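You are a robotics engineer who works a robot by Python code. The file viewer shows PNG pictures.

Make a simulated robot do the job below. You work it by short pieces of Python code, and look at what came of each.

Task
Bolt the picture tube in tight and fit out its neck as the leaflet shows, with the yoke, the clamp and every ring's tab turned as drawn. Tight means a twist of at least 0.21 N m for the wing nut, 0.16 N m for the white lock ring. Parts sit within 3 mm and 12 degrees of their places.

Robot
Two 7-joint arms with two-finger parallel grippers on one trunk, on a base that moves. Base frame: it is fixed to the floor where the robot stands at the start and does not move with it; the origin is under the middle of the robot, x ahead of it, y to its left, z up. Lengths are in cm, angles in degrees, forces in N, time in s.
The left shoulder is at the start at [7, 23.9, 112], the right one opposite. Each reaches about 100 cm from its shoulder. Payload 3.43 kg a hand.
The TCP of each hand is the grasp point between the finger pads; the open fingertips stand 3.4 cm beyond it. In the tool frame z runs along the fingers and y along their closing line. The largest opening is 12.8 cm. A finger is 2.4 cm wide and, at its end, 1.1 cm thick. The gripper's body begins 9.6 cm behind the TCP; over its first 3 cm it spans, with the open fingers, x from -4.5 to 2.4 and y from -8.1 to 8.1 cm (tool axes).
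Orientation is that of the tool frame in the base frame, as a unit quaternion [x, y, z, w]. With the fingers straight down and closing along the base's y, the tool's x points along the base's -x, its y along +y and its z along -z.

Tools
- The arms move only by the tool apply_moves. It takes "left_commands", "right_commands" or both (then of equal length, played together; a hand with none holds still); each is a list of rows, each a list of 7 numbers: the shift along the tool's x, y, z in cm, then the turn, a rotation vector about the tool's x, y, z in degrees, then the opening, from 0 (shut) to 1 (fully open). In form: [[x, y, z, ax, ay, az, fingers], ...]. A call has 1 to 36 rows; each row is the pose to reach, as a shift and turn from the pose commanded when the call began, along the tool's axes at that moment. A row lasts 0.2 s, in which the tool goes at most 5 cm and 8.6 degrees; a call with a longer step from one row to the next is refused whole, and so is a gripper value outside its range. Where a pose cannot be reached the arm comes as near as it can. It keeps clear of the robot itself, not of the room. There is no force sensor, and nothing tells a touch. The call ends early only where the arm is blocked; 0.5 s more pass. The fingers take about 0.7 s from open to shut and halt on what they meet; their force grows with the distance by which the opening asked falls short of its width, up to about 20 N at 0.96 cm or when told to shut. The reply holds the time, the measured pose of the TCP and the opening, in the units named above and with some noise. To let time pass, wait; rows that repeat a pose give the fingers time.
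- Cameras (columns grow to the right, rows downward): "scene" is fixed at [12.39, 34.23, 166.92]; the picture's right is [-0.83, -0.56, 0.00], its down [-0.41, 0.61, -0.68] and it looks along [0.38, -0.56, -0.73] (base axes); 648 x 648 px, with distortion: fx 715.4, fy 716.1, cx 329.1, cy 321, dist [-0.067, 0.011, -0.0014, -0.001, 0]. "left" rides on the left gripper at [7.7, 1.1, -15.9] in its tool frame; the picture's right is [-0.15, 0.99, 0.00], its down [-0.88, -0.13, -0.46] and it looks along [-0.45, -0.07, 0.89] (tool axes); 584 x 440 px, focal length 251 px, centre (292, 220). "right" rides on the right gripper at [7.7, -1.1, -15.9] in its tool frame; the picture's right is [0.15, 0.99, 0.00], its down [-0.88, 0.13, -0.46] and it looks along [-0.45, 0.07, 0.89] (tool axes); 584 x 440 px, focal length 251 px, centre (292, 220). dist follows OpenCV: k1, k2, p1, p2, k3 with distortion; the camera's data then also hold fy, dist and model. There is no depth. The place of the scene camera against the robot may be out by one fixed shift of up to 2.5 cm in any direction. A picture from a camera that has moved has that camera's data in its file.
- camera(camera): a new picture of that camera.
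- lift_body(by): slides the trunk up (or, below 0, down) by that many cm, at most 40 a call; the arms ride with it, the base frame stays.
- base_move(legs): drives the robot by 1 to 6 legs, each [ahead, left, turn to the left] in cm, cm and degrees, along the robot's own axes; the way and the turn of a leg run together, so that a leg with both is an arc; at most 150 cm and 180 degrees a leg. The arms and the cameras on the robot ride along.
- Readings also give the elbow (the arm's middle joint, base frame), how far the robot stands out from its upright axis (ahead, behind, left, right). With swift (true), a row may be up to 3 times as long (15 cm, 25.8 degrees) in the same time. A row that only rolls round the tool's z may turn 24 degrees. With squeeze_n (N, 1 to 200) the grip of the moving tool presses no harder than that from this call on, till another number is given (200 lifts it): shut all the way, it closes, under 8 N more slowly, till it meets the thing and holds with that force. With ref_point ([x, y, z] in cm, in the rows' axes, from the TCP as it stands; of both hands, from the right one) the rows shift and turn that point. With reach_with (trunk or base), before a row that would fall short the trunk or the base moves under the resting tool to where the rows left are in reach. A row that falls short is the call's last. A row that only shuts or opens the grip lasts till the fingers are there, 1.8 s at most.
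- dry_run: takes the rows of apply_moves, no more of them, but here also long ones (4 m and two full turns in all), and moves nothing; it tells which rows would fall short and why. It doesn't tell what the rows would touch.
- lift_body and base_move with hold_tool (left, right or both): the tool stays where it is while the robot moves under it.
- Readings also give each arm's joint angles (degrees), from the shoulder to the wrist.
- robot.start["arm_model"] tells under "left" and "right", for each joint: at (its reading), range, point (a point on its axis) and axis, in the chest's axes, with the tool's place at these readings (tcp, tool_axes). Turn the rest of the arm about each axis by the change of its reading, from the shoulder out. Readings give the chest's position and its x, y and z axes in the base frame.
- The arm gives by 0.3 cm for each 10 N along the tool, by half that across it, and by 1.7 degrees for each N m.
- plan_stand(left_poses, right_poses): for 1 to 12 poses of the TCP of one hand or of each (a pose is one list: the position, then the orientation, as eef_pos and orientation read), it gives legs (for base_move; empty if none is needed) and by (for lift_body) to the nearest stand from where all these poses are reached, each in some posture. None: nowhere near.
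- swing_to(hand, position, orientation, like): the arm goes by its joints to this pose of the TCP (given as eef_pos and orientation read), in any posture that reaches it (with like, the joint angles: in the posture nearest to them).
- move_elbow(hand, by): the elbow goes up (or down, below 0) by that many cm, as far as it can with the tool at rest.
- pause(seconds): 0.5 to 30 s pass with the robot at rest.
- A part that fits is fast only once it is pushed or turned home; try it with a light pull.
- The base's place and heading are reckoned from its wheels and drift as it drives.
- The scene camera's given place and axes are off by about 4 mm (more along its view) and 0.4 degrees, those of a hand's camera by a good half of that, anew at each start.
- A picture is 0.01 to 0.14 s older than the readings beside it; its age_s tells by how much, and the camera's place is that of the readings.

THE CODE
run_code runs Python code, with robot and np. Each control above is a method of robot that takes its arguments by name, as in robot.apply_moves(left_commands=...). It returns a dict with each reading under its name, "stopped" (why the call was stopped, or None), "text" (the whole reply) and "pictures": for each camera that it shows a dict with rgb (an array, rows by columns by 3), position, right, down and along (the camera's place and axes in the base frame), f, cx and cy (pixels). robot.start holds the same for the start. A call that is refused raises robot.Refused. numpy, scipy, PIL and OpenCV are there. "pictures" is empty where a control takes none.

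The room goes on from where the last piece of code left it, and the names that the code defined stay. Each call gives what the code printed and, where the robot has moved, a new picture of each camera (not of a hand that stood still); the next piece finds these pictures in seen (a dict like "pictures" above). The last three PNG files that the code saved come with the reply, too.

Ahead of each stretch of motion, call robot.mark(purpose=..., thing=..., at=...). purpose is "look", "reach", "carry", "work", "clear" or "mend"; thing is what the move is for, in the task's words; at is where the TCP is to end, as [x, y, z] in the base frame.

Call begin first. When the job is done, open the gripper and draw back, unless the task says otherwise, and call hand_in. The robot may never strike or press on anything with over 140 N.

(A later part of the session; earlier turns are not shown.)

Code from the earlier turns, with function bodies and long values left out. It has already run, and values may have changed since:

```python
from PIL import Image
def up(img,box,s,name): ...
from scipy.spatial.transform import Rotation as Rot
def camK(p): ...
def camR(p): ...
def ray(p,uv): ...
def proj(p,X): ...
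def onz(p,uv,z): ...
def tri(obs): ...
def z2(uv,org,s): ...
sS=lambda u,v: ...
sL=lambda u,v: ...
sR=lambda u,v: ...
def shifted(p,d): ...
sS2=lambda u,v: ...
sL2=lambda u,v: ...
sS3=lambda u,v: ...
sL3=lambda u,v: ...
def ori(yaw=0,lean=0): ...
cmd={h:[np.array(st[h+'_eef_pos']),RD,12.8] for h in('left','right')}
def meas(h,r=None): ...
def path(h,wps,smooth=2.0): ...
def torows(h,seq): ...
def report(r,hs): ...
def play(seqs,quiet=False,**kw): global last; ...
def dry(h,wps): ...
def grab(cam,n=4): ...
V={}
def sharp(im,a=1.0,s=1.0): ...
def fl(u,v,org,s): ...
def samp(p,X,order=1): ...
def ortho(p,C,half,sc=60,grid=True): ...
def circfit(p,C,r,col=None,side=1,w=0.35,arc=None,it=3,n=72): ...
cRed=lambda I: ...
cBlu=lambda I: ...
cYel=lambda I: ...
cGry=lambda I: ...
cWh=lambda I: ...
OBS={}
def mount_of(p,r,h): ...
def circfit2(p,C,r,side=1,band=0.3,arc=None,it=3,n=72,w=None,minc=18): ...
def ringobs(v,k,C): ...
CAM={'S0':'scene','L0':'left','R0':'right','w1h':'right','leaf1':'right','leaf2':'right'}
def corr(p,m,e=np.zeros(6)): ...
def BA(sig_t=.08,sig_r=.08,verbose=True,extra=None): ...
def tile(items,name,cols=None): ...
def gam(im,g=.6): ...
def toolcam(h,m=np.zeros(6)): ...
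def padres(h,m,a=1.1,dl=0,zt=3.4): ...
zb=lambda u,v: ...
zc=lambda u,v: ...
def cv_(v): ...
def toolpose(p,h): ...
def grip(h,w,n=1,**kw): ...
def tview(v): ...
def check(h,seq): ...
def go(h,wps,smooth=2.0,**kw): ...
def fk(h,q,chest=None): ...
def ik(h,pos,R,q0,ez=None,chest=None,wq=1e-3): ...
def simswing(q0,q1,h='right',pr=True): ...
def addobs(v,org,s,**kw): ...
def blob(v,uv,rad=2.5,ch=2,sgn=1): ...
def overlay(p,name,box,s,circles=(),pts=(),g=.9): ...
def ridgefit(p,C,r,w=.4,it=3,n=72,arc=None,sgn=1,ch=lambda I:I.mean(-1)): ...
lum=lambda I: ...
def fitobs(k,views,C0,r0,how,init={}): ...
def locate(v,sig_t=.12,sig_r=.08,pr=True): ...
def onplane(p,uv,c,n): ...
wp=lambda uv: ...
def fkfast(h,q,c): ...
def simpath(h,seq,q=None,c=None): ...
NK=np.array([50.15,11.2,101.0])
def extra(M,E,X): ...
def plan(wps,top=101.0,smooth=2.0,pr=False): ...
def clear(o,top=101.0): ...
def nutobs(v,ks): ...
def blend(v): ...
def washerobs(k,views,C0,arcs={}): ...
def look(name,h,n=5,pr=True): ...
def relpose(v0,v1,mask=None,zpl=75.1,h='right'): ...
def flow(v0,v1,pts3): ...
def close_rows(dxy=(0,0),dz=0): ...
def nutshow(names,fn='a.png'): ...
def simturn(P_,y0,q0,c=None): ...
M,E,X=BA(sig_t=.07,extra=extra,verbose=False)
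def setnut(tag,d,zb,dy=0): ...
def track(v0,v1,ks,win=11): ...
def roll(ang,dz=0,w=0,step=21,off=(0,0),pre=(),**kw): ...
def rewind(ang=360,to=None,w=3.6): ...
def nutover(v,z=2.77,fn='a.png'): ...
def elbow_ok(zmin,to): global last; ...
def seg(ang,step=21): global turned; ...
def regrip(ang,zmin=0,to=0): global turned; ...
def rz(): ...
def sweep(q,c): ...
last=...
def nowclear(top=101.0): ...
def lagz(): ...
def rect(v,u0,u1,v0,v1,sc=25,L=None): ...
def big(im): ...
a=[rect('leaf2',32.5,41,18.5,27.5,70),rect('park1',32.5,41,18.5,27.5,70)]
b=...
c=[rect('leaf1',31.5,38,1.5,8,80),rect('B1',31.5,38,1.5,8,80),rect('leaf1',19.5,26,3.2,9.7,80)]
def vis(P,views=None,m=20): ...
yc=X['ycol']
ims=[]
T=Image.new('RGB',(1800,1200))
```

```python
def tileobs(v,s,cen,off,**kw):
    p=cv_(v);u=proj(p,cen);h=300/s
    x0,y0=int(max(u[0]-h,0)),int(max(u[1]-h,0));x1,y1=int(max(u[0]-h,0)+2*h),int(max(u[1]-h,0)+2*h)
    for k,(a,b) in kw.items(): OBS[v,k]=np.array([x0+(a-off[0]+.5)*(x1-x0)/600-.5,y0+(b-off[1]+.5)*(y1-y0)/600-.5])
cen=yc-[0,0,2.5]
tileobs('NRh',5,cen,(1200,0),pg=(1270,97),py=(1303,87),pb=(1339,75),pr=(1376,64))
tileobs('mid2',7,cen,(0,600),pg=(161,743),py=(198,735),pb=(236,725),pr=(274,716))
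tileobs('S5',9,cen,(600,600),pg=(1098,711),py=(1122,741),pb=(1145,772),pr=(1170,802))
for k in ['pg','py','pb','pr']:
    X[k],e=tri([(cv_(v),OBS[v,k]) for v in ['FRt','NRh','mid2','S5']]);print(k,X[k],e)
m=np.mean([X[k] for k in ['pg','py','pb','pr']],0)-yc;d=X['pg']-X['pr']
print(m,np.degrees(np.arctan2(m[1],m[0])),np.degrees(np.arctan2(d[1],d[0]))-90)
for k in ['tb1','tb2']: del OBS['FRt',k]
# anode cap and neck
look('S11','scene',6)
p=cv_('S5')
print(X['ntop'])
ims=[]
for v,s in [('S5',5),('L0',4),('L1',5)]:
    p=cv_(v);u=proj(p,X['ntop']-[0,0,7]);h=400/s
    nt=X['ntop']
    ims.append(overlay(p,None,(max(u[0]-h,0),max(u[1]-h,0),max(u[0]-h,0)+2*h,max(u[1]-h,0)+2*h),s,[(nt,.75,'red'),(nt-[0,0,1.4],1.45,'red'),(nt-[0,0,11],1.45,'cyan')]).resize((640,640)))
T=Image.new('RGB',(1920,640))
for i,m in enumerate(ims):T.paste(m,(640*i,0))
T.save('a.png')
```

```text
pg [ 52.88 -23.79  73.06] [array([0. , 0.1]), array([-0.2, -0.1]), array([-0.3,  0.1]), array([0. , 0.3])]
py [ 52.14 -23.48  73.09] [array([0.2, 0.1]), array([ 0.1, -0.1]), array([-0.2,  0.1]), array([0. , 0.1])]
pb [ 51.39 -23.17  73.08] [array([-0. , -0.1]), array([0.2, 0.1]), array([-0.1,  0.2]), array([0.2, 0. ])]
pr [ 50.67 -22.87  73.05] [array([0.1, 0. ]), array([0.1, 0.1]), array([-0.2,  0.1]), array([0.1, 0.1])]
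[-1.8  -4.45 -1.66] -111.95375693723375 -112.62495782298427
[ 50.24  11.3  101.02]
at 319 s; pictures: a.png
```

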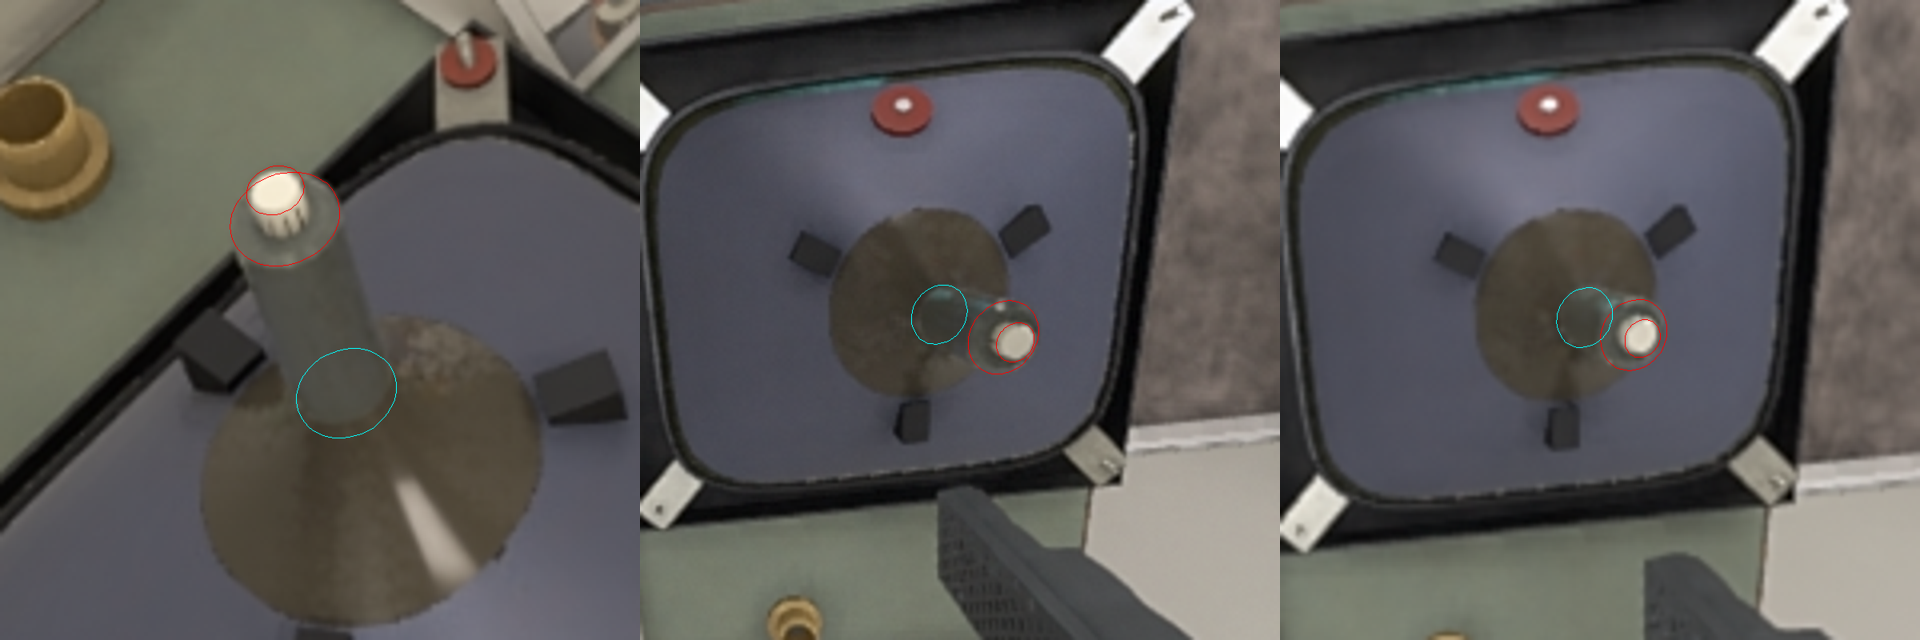

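```python
print(NK)
P0=cmd['right'][0].copy()
wps=[(P0+[0,0,4.0],cmd['right'][1],3.6,2.5),([36,22,90],ori(212),4,4.5),([36.5,10,93],ori(200),4.4,4.5),([43,-8,90],ori(182),5,4.5),([yc[0]+.05,yc[1]+.1,80.3],ori(170),5.2,3.5)]
c=plan(wps)
if c>3:
    robot.mark(purpose='clear',thing='wing nut',at=list(P0+[0,0,4]))
    grip('right',3.6)
    robot.mark(purpose='reach',thing='yoke',at=[yc[0],yc[1],76.9])
    go('right',wps);nowclear()
    look('Yh','right',5)
    overlay(cv_('Yh'),'a.png',(220,120,370,270),6,[(yc,1.49,'red'),(yc,1.8,'red'),(yc-[0,0,1.6],1.8,'cyan')])
```

```text
[ 50.15  11.2  101.  ]
rows 18 min clearance upper/fore/hand [5.8 6.5 4.5] Jmin [  64.   -6. -121.   90.   58.  -74. -117.] Jmax [  78.   48. -116.  128.   73.  -48.  -87.] end [  72.   47. -120.   90.   73.  -48. -117.] [ 37. -36. 127.]
right pos [37.22 28.81 79.13] err [-0.07 -0.14 -0.  ] rot err [-0.36 -0.01  0.01] w 3.67 J [64.0, -6.2, -120.5, 89.9, 61.3, -65.8, -109.4] elb [44.2, -0.32, 118.26]
t 319.8 stopped None
right pos [ 53.65 -18.77  80.51] err [0.04 0.   0.21] rot err [-0.11  0.01  0.02] w 5.18 J [72.4, 46.7, -119.8, 91.2, 72.7, -48.7, -115.5] elb [36.55, -37.1, 127.47]
t 324.6 stopped None
clear [40.5 24.2 19.5] elb [36.55, -37.1, 127.47] chest z 138.26
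Yh tool [ 53.61 -18.73  80.53] -cmd [-0.01  0.05  0.23] rot-cmd [ 0.    0.09 -0.02] w 5.18
at 325 s; pictures: scene, right, a.png
```

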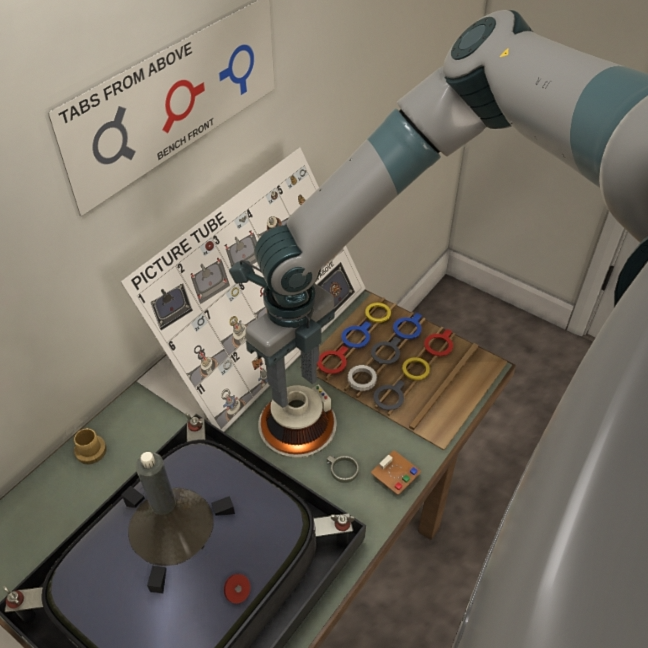

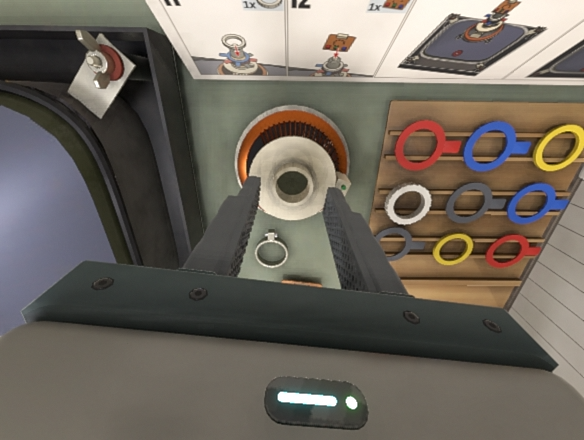

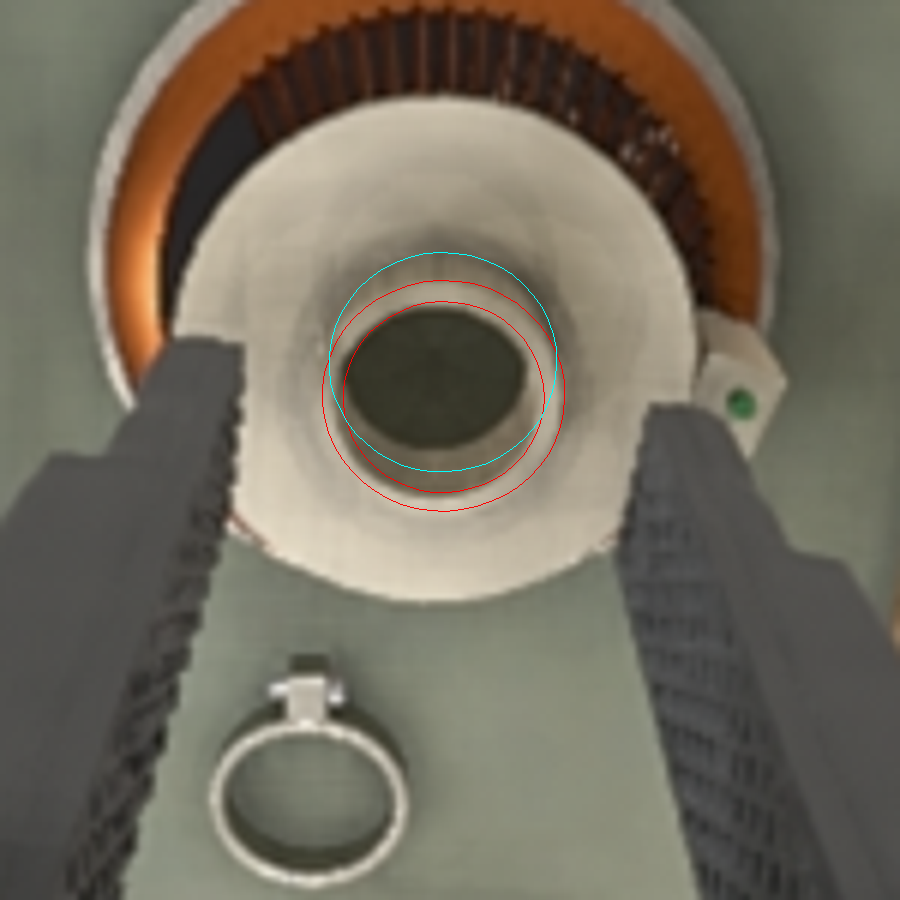

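```python
fitobs('ycol',['Yh'],X['ycol'],1.49,-1)
fitobs('ycol',['FRt'],X['ycol'],1.49,-1)
fitobs('clamp',['Yh'],X['clamp'],2.0,'ridge')
addobs('Yh',(220,120),6,pg=(741,404))
for k in ['redB','bluB','gryB','bluA','yelA','redA']:
    print(ringobs('Yh',k,onz(V['Yh'],proj(cv_('Yh'),X[k]),X[k][2])))
t,R=locate('Yh')
print('collar in tool',R.inv().apply(X['ycol']-t), X['ycol']-t)
p=cv_('Yh')
im=ortho(p,[49,-39,69.5],11.5,45,grid=False)
Image.fromarray(im).save('a.png')
```

```text
ycol Yh [ 53.49 -18.74  74.73] r 1.50 e 0.006
ycol FRt [ 53.62 -18.85  74.73] r 1.50 e 0.010
clamp Yh [ 42.35 -15.72  68.9 ] r 2.02 e 0.007
Yh redB [ 55.87 -32.38  69.23] r 2.58 e 0.008 0.94 | [0.   0.01] r 1.77 e 0.011
Yh bluB [ 55.58 -39.7   69.27] r 2.60 e 0.007 0.94 | [0.01 0.01] r 1.74 e 0.009
Yh gryB [ 49.11 -39.45  69.26] r 2.58 e 0.013 0.94 | [0.   0.01] r 1.76 e 0.024
Yh bluA [ 48.83 -46.78  69.27] r 2.61 e 0.008 0.94 | [-0. -0.] r 1.73 e 0.015
Yh yelA [ 42.73 -39.21  69.43] r 2.41 e 0.012 1.00 | [-0.01  0.  ] r 1.74 e 0.008
Yh redA [ 42.11 -46.4   69.24] r 2.58 e 0.015 0.94 | [-0.04 -0.01] r 1.73 e 0.017
Yh tool [ 53.67 -18.86  80.52] -cmd [ 0.05 -0.08  0.22] E [ 0.11 -0.07 -0.02 -0.03  0.06  0.1 ] {'bluA': [0.1, 0.1], 'bluB': [-0.1, 0.3], 'clamp': [0.3, 0.0], 'gryB': [0.1, 0.1], 'redA': [0.1, -0.1], 'redB': [-0.1, -0.1], 'ycol': [-0.1, -0.1], 'yelA': [-0.1, 0.0], 'pg': [0.1, -0.4]}
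collar in tool [-0.09  0.02  5.79] [-0.1  -0.02 -5.79]
at 325 s; pictures: a.png
```

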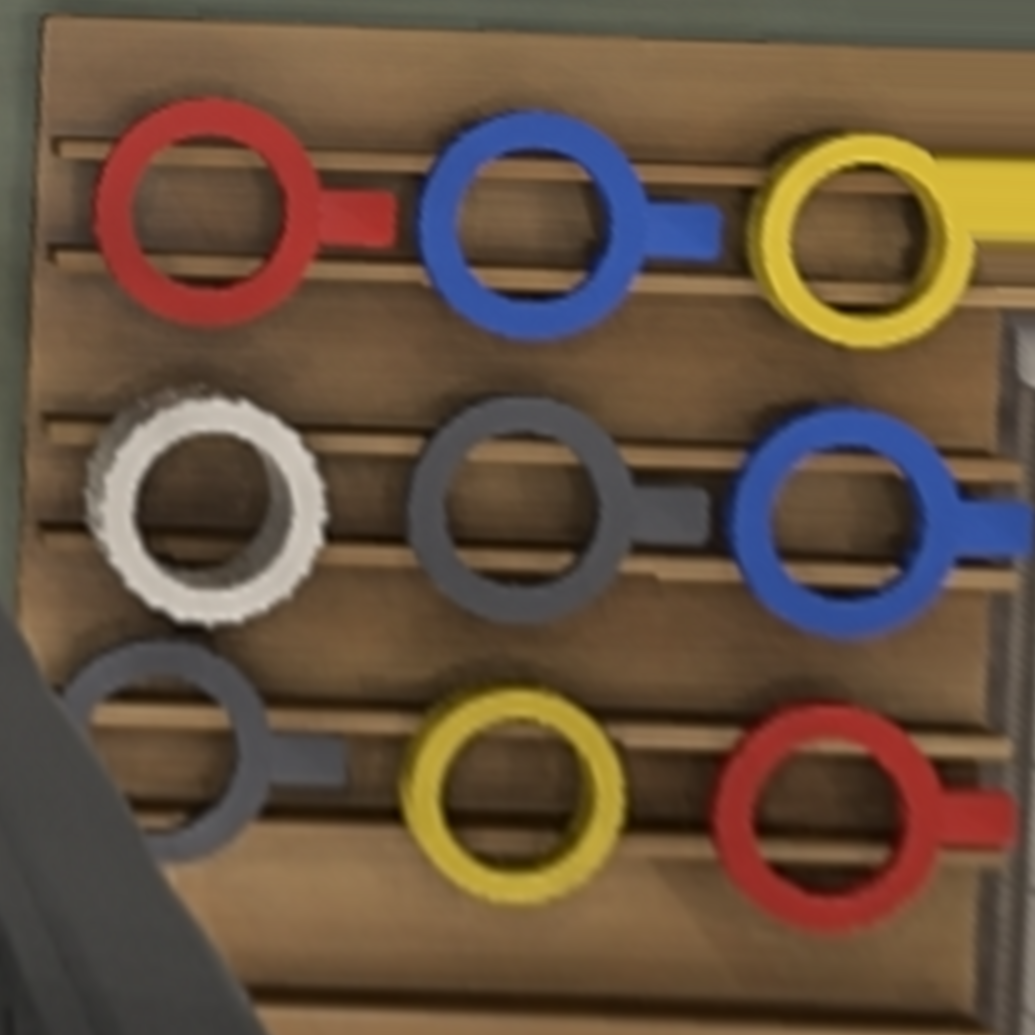

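```python
P=cmd['right'][0]+[-0.06,0,0];P[2]=76.68
go('right',[(P,cmd['right'][1],5.2,1.8)])
grip('right',0)
look('Yg','right',4)
tv=tview('Yg')
o=circfit(tv,np.array([0,0,2.05]),1.5,lum,-1,w=.3);print(o)
overlay(tv,'a.png',(220,130,370,280),6,[(o[0],1.49,'red'),(o[0],1.8,'red')])
tile([(V['S0']['rgb'],(330,340,440,430),6),(V['S5']['rgb'],(330,340,440,430),6),(seen['scene']['rgb'],(330,340,440,430),6)],'b.png')
```

```text
right pos [ 53.46 -18.66  76.83] err [-0.09  0.11  0.15] rot err [-0.11  0.01  0.02] w 5.18 J [68.4, 44.4, -119.4, 86.2, 72.2, -45.8, -116.5] elb [36.58, -35.7, 125.07]
t 326.1 stopped None
right pos [ 53.46 -18.71  76.8 ] err [-0.09  0.06  0.12] rot err [-0.1   0.12  0.02] w 3.64 J [68.4, 44.4, -119.4, 86.1, 72.4, -45.8, -116.8] elb [36.58, -35.7, 125.07]
t 327.1 stopped None
Yg tool [ 53.42 -18.72  76.82] -cmd [-0.13  0.05  0.14] rot-cmd [0.02 0.18 0.01] w 3.64
(array([0.07, 0.02, 2.05]), np.float64(1.5033422248682113), np.float64(0.005320442071107601), np.float64(0.8055555555555556))
at 327 s; pictures: scene, right, a.png, b.png
```

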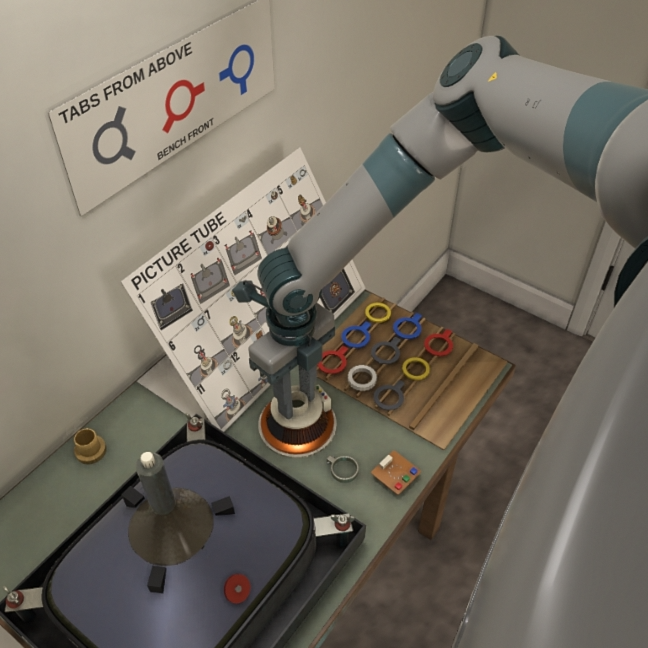

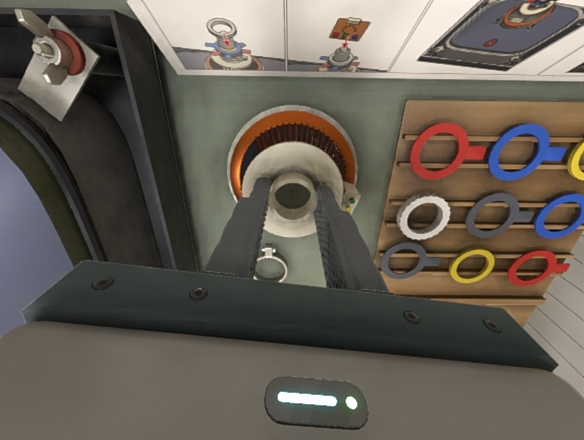

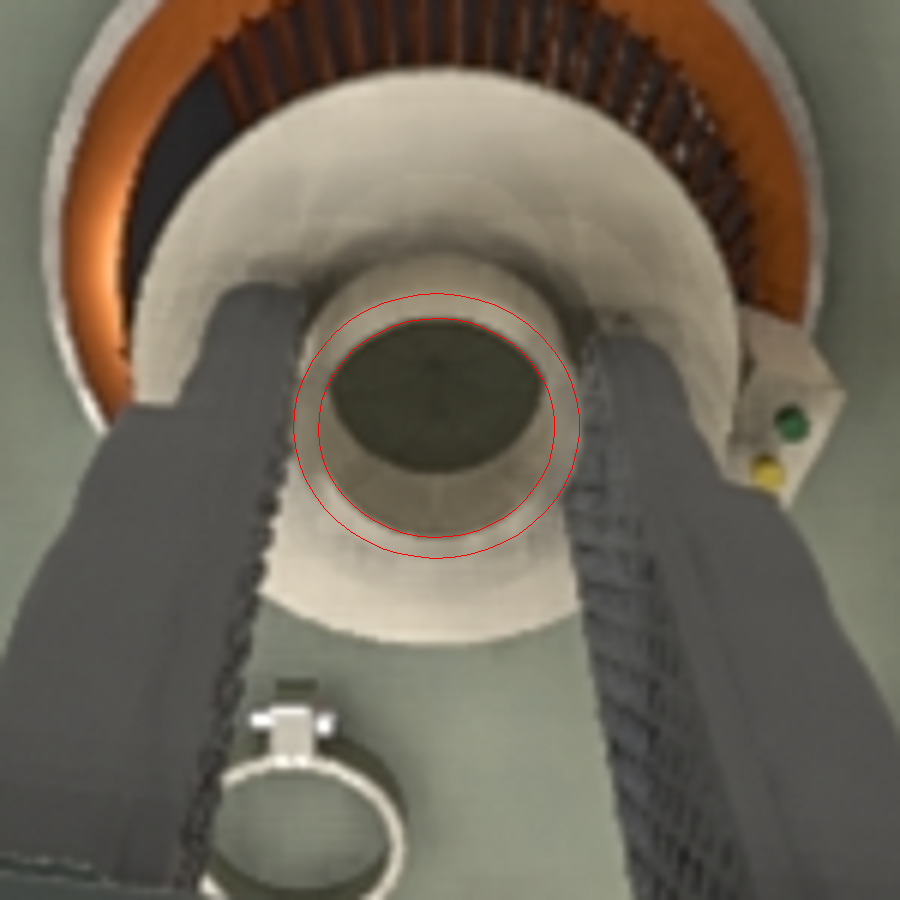

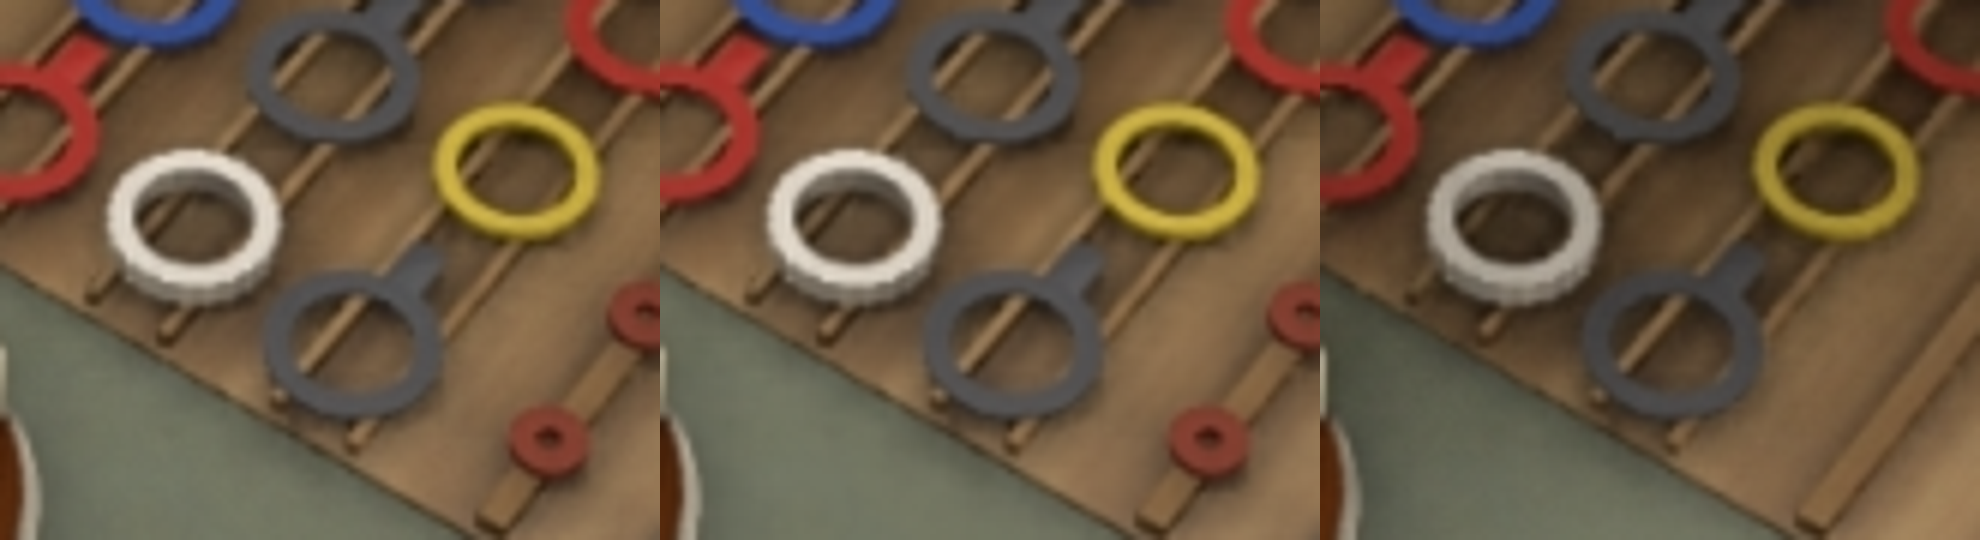

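```python
robot.mark(purpose='carry',thing='yoke',at=[50.25,11.3,95.5])
P=cmd['right'][0]+[0,0,7]
go('right',[(P,cmd['right'][1],0,2.5)])
look('Yl','right',4)
tv=tview('Yl')
o=circfit(tv,np.array([0,0,2.05]),1.5,lum,-1,w=.3);print(o)
for v in ('Yg','Yl'):
    print(circfit(tview(v),np.array([0.07,0,8.55]),6.4,lum,1,w=.4,arc=[(-80,80)]))
tile([(V['Yg']['rgb'],(215,90,375,260),5),(V['Yl']['rgb'],(215,90,375,260),5)],'a.png')
```

```text
right pos [ 53.58 -18.9   83.8 ] err [ 0.03 -0.13  0.12] rot err [-0.1   0.12  0.02] w 3.64 J [75.1, 48.9, -118.9, 95.4, 73.1, -51.9, -115.0] elb [35.68, -38.25, 129.02]
t 328.6 stopped None
Yl tool [ 53.47 -18.8   83.85] -cmd [-0.08 -0.02  0.17] rot-cmd [ 0.01  0.24 -0.14] w 3.64
(array([0.09, 0.02, 2.05]), np.float64(1.5057512755943103), np.float64(0.005604362917954964), np.float64(0.6805555555555556))
(array([0.08, 0.01, 8.55]), np.float64(6.409301778900271), np.float64(0.003934505736836513), np.float64(1.0))
(array([0.08, 0.  , 8.55]), np.float64(6.405466072790078), np.float64(0.008588101680921056), np.float64(0.78125))
at 329 s; pictures: scene, right, a.png
```

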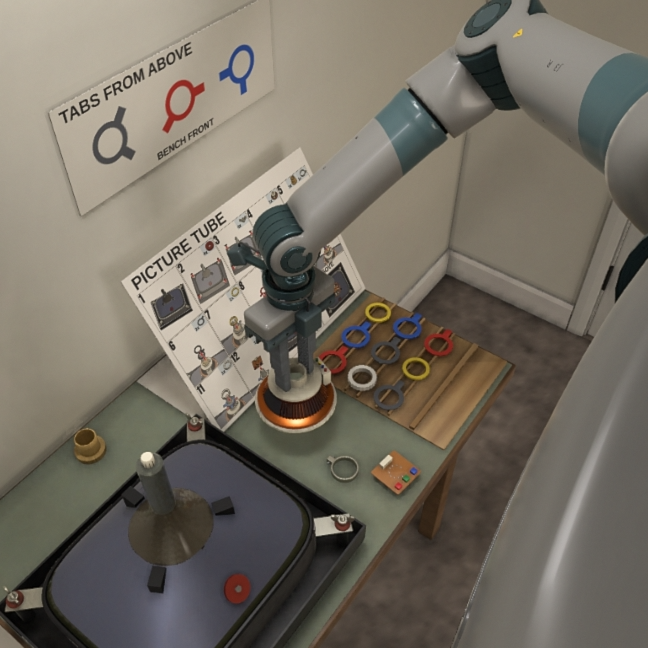

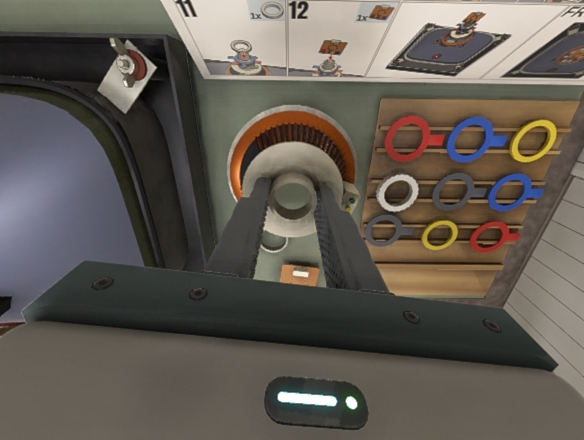

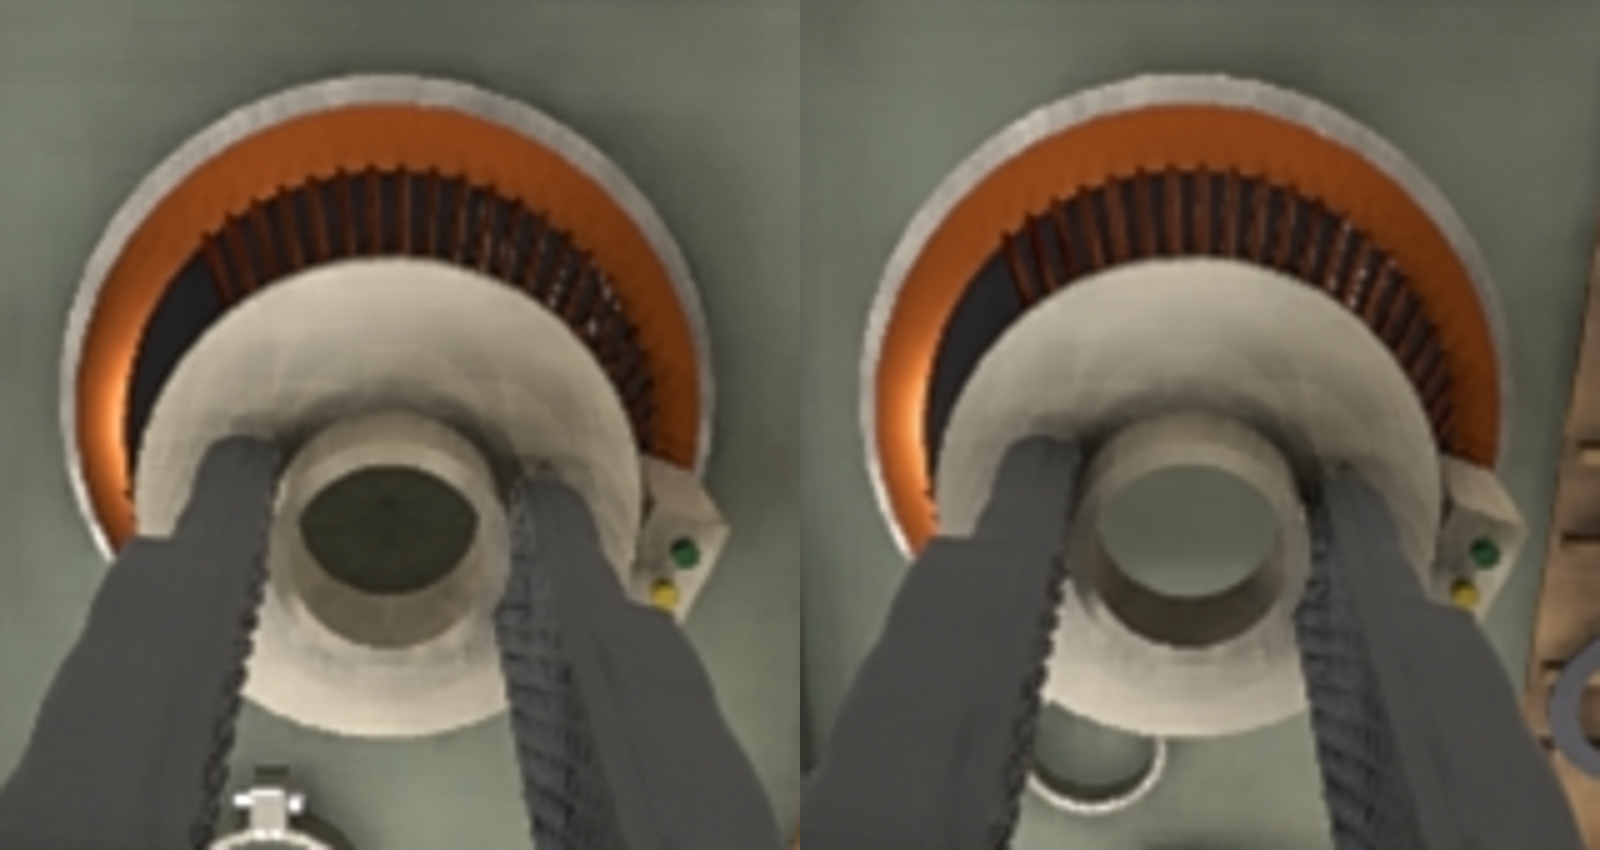

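```python
cY=np.array([0.08,0.02,2.07]);AX=np.array([50.25,11.30])
Ry=ori(99.8);xy=AX-Ry.apply(cY)[:2]+[0.05,0.02];print(xy)
wps=[([53,-16,98],ori(155),0,4.2),([51.5,-4,111.5],ori(122),0,4.2),([xy[0],xy[1],112.3],Ry,0,4.0),([xy[0],xy[1],106.0],Ry,0,2.2)]
seq=path('right',wps,1.5)
print(np.round([np.r_[s[0],np.linalg.norm(s[0][:2]-AX),s[0][2]-8.6] for s in seq],1))
plan(wps,smooth=1.5)
check('right',seq)
```

```text
[50.31 11.4 ]
[[ 53.5 -18.5  85.   30.   76.4]
 [ 53.4 -17.9  88.4  29.3  79.8]
 [ 53.2 -17.1  92.2  28.6  83.6]
 [ 53.1 -16.3  96.1  27.7  87.5]
 [ 52.8 -14.6  99.5  26.   90.9]
 [ 52.5 -12.  102.5  23.4  93.9]
 [ 52.2  -9.4 105.4  20.8  96.8]
 [ 51.8  -6.8 108.4  18.2  99.8]
 [ 51.5  -3.9 110.8  15.3 102.2]
 [ 51.2  -0.5 111.7  11.8 103.1]
 [ 50.9   3.3 111.9   8.1 103.3]
 [ 50.6   7.  112.1   4.3 103.5]
 [ 50.4  10.2 111.9   1.1 103.3]
 [ 50.3  11.4 110.6   0.1 102. ]
 [ 50.3  11.4 108.5   0.1  99.9]
 [ 50.3  11.4 106.7   0.1  98.1]
 [ 50.3  11.4 106.    0.1  97.4]]
rows 17 min clearance upper/fore/hand [33.5 22.6  1.9] Jmin [  76.   23. -119.   96.   73.  -78. -114.] Jmax [  97.   53. -103.  120.   91.  -53.   -8.] end [  91.   23. -107.  114.   85.  -75.   -8.] [ 48. -21. 139.]
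at 329 s; pictures: scene
```

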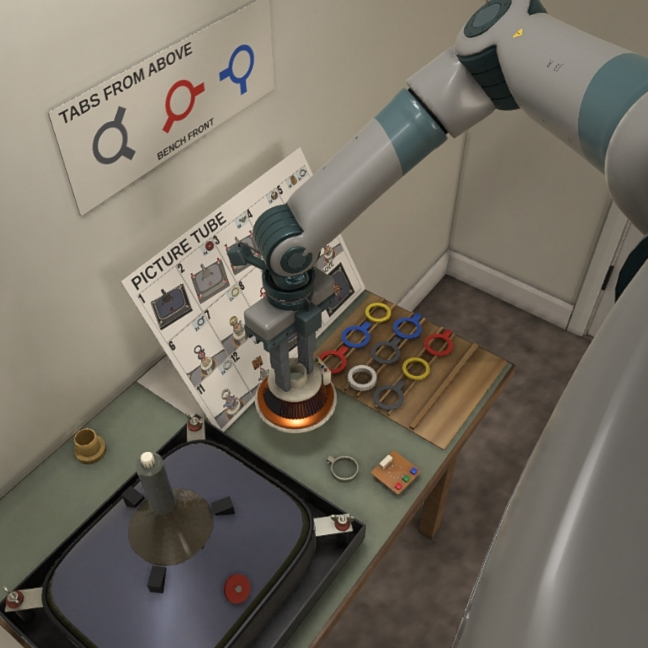

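```python
wps[-1]=([xy[0],xy[1],105.2],Ry,0,2.2)
go('right',wps,1.5);nowclear()
look('Yn','right',5);look('YnS','scene',4);look('YnL','left',4)
p=cv_('Yn');t,R=toolpose(p,'right');c=t+R.apply(cY)
overlay(p,'a.png',(255,160,335,235),11,[(c,1.5,'red'),(X['ntop'],.72,'cyan')])
```

```text
right pos [ 50.19  11.26 105.44] err [-0.12 -0.14  0.24] rot err [-0.41  0.05  0.18] w 3.64 J [92.5, 22.0, -108.4, 114.1, 84.7, -73.3, -7.4] elb [47.83, -20.97, 139.13]
t 333.2 stopped None
clear [33.6 22.4  1.8] elb [47.83, -20.97, 139.13] chest z 138.48
Yn tool [ 50.22  11.27 105.42] -cmd [-0.09 -0.13  0.22] rot-cmd [-0.29  0.01  0.16] w 3.64
YnL tool [ 49.71  56.59 129.99] -cmd [-0.1   0.01 -0.21] rot-cmd [-0.08  0.24  0.04] w 12.8
at 333 s; pictures: scene, right, a.png
```

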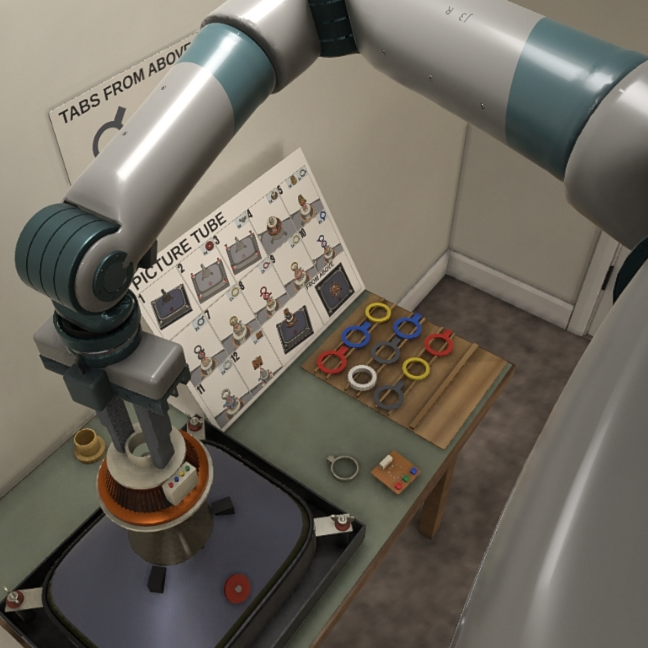

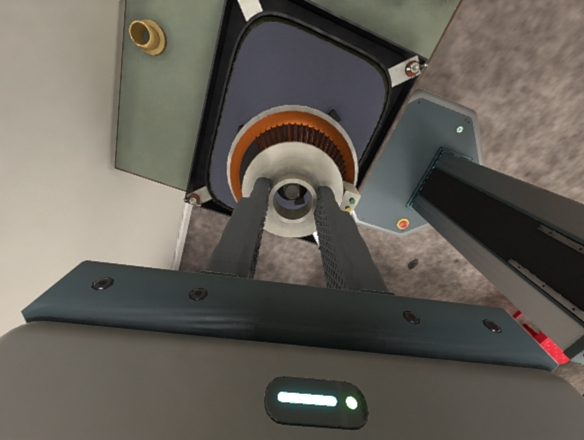

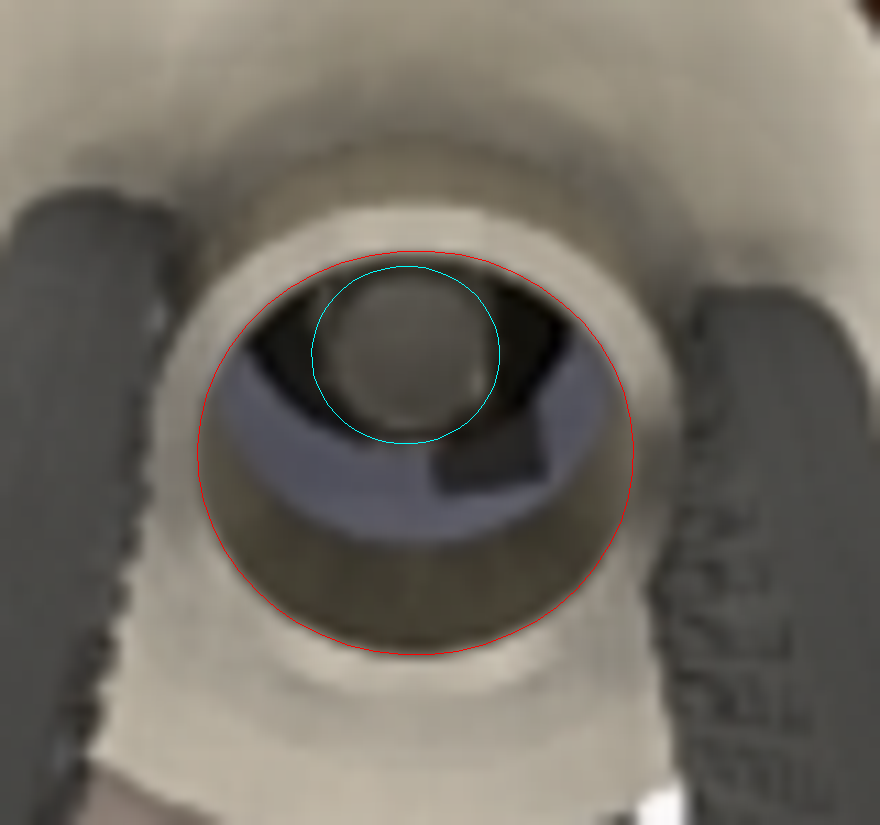

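```python
print([ (k,X[k]) for k in X if k.startswith('wedge')])
P=cmd['right'][0]+[0.02,0.05,0];P[2]=102.6
go('right',[(P,cmd['right'][1],0,0.7)])
look('Yn2','right',4)
tv=tview('Yn2')
o=circfit(tv,np.array([0.08,0,2.05]),1.5,lum,-1,w=.3);print(o)
p=cv_('Yn2');t,R=toolpose(p,'right');c=t+R.apply(cY)
overlay(p,'a.png',(255,160,335,235),11,[(c,1.5,'red'),(X['ntop'],.62,'cyan')])
```

```text
[('wedge1a', array([47.3 , 18.54, 85.68])), ('wedge1b', array([46.03, 17.74, 85.47])), ('wedge3', array([57.09, 12.17, 87.37]))]
right pos [ 50.28  11.41 102.84] err [-0.05 -0.04  0.24] rot err [-0.41  0.05  0.18] w 3.64 J [90.2, 21.5, -109.5, 112.8, 82.2, -72.3, -7.4] elb [48.01, -20.43, 137.4]
t 334.7 stopped None
Yn2 tool [ 50.3   11.47 102.86] -cmd [-0.03  0.02  0.26] rot-cmd [-0.33 -0.01  0.13] w 3.64
(array([0.07, 0.02, 2.05]), np.float64(1.4915821978582795), np.float64(0.0051274541007019225), np.float64(0.9166666666666666))
at 335 s; pictures: scene, right, a.png
```

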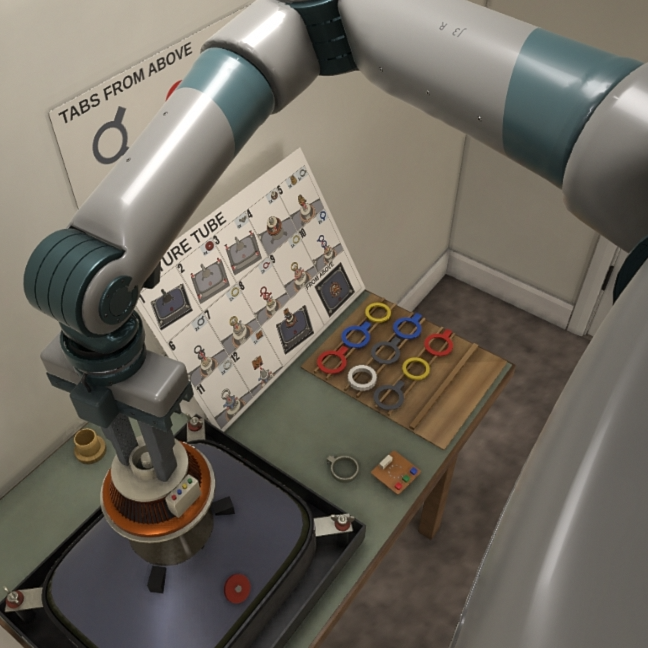

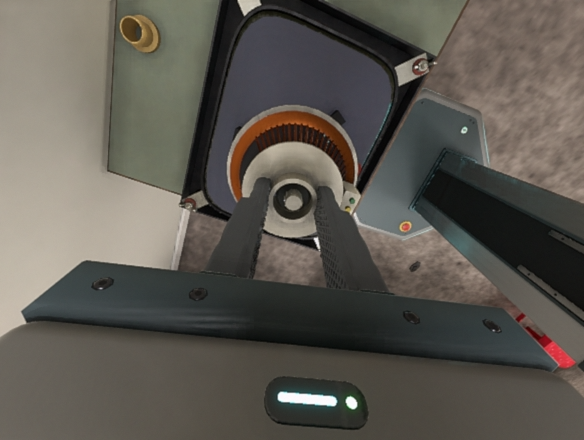

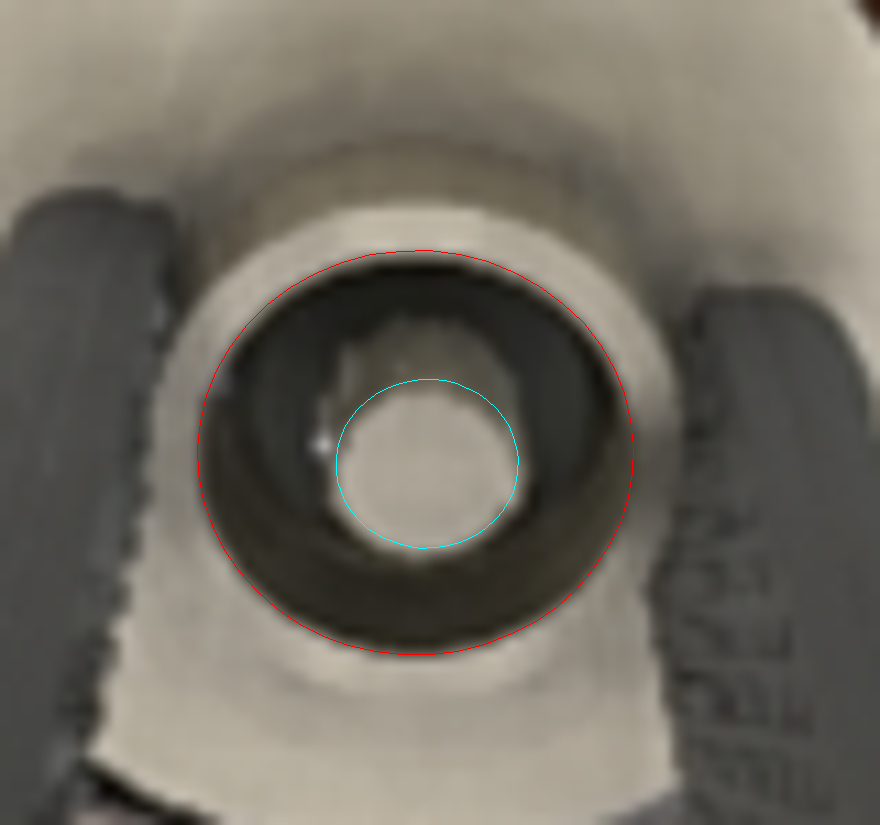

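```python
def errz(): return meas('right')[0][2]-cmd['right'][0][2]
P=cmd['right'][0].copy();P[2]=96.6
go('right',[(P,cmd['right'][1],0,1.3)])
e0=errz()
def feel(step,zmin,thr=.17,e0=None,w=0):
    e0=errz() if e0 is None else e0
    while cmd['right'][0][2]-step>=zmin-1e-6:
        p,R,_=cmd['right'];play({'right':[(p-[0,0,step],R,w)]},quiet=True)
        t,Q=meas('right');print('z',t.round(2),'err',(t-cmd['right'][0]).round(2),'rot',(Q*R.inv()).as_rotvec(degrees=True).round(1),'w',last['right_width'])
        if errz()>e0+thr: return True
    return False
if e0<0.45: print(feel(.45,93.9,.22,.22))
look('Ys','right',4)
tv=tview('Ys')
print(circfit(tv,np.array([0.07,0,8.55]),6.4,lum,1,w=.4,arc=[(-80,80)]))
tile([(V['Yl']['rgb'],(215,90,375,260),5),(V['Ys']['rgb'],(215,90,375,260),5)],'a.png')
```

```text
right pos [50.28 11.44 96.6 ] err [-0.05 -0.01  0.  ] rot err [-0.41  0.05  0.18] w 3.64 J [84.5, 20.6, -112.1, 109.3, 76.3, -69.6, -7.7] elb [48.09, -20.08, 133.42]
t 336.7 stopped None
z [50.21 11.35 96.16] err [-0.12 -0.1   0.01] rot [-0.4  0.   0.2] w 3.64
z [50.31 11.33 96.  ] err [-0.02 -0.12  0.3 ] rot [-0.4  0.   0.2] w 3.64
z [50.06 11.4  95.49] err [-0.27 -0.05  0.24] rot [-0.4  0.   0.2] w 3.64
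z [50.23 11.48 95.  ] err [-0.1   0.03  0.2 ] rot [-0.4  0.   0.2] w 3.64
z [50.15 11.41 94.58] err [-0.18 -0.04  0.23] rot [-0.2  0.1  0.2] w 3.64
z [50.15 11.41 94.57] err [-0.18 -0.04  0.67] rot [-0.2 -0.1  0.2] w 3.64
True
Ys tool [50.07 11.38 94.6 ] -cmd [-0.26 -0.07  0.7 ] rot-cmd [-0.29 -0.    0.35] w 3.64
(array([0.02, 0.01, 8.55]), np.float64(6.42954227304519), np.float64(0.004236953643034447), np.float64(1.0))
at 340 s; pictures: scene, right, a.png
```

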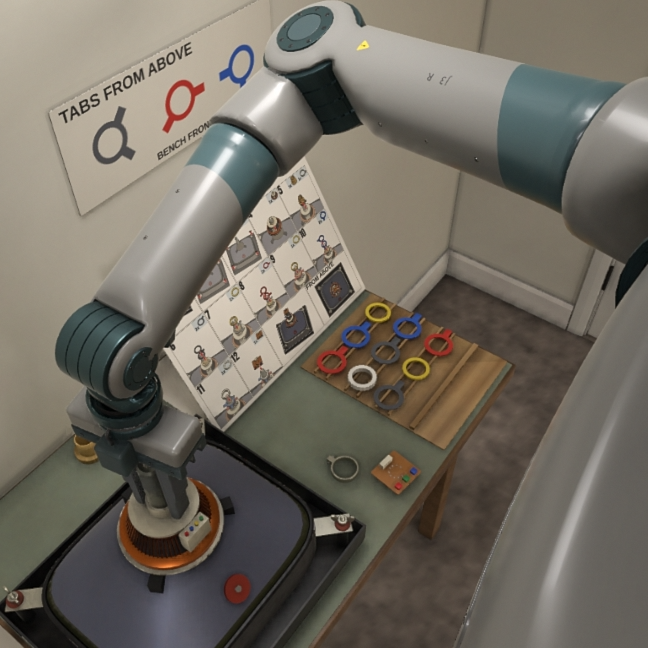

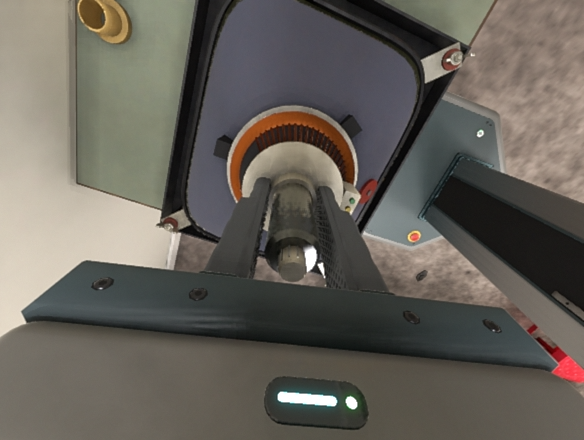

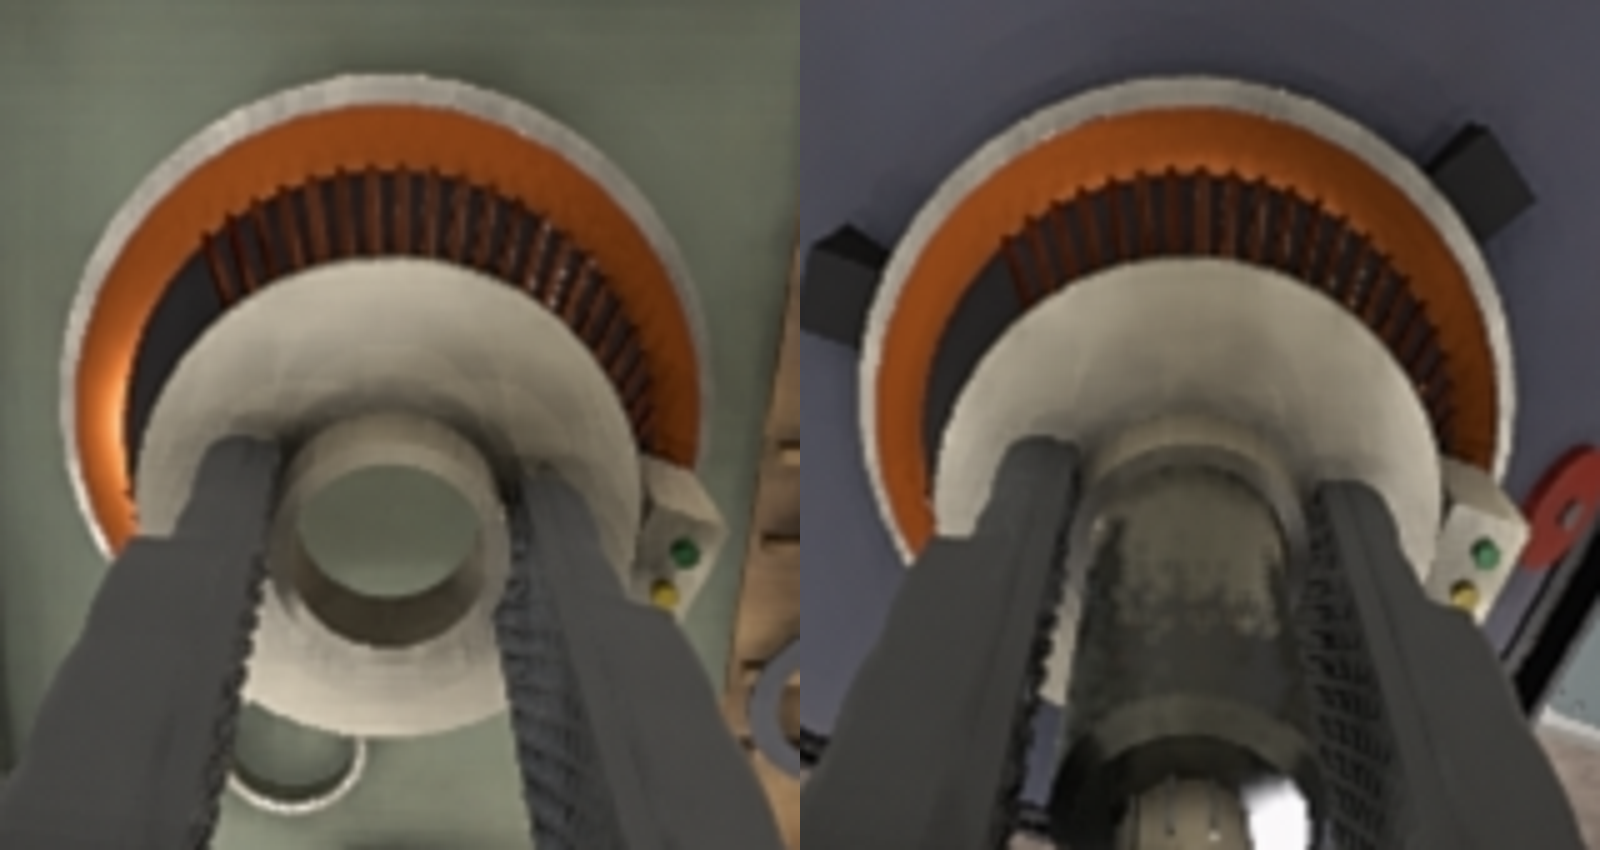

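```python
look('YsS','scene',5)
p=cv_('YsS')
def rotz(a): return Rot.from_euler('z',a,degrees=True)
def pol(a,r,z,c=None):
    c=AX if c is None else c
    return np.array([c[0]+r*np.cos(np.radians(a)),c[1]+r*np.sin(np.radians(a)),z])
pins=[np.r_[AX,92.5]+rotz(177.6+112.2).apply(X[k]-yc) for k in ['pg','py','pb','pr']]
overlay(p,'a.png',(105,465,265,615),6,[(np.r_[AX,86.05],6.4,'lime'),(np.r_[AX,90.9],4.1,'cyan')],[(q,'magenta') for q in pins]+[([pol(177.6,7,84),pol(177.6,14,80)],'yellow')])
```

```text
at 340 s; pictures: a.png
```

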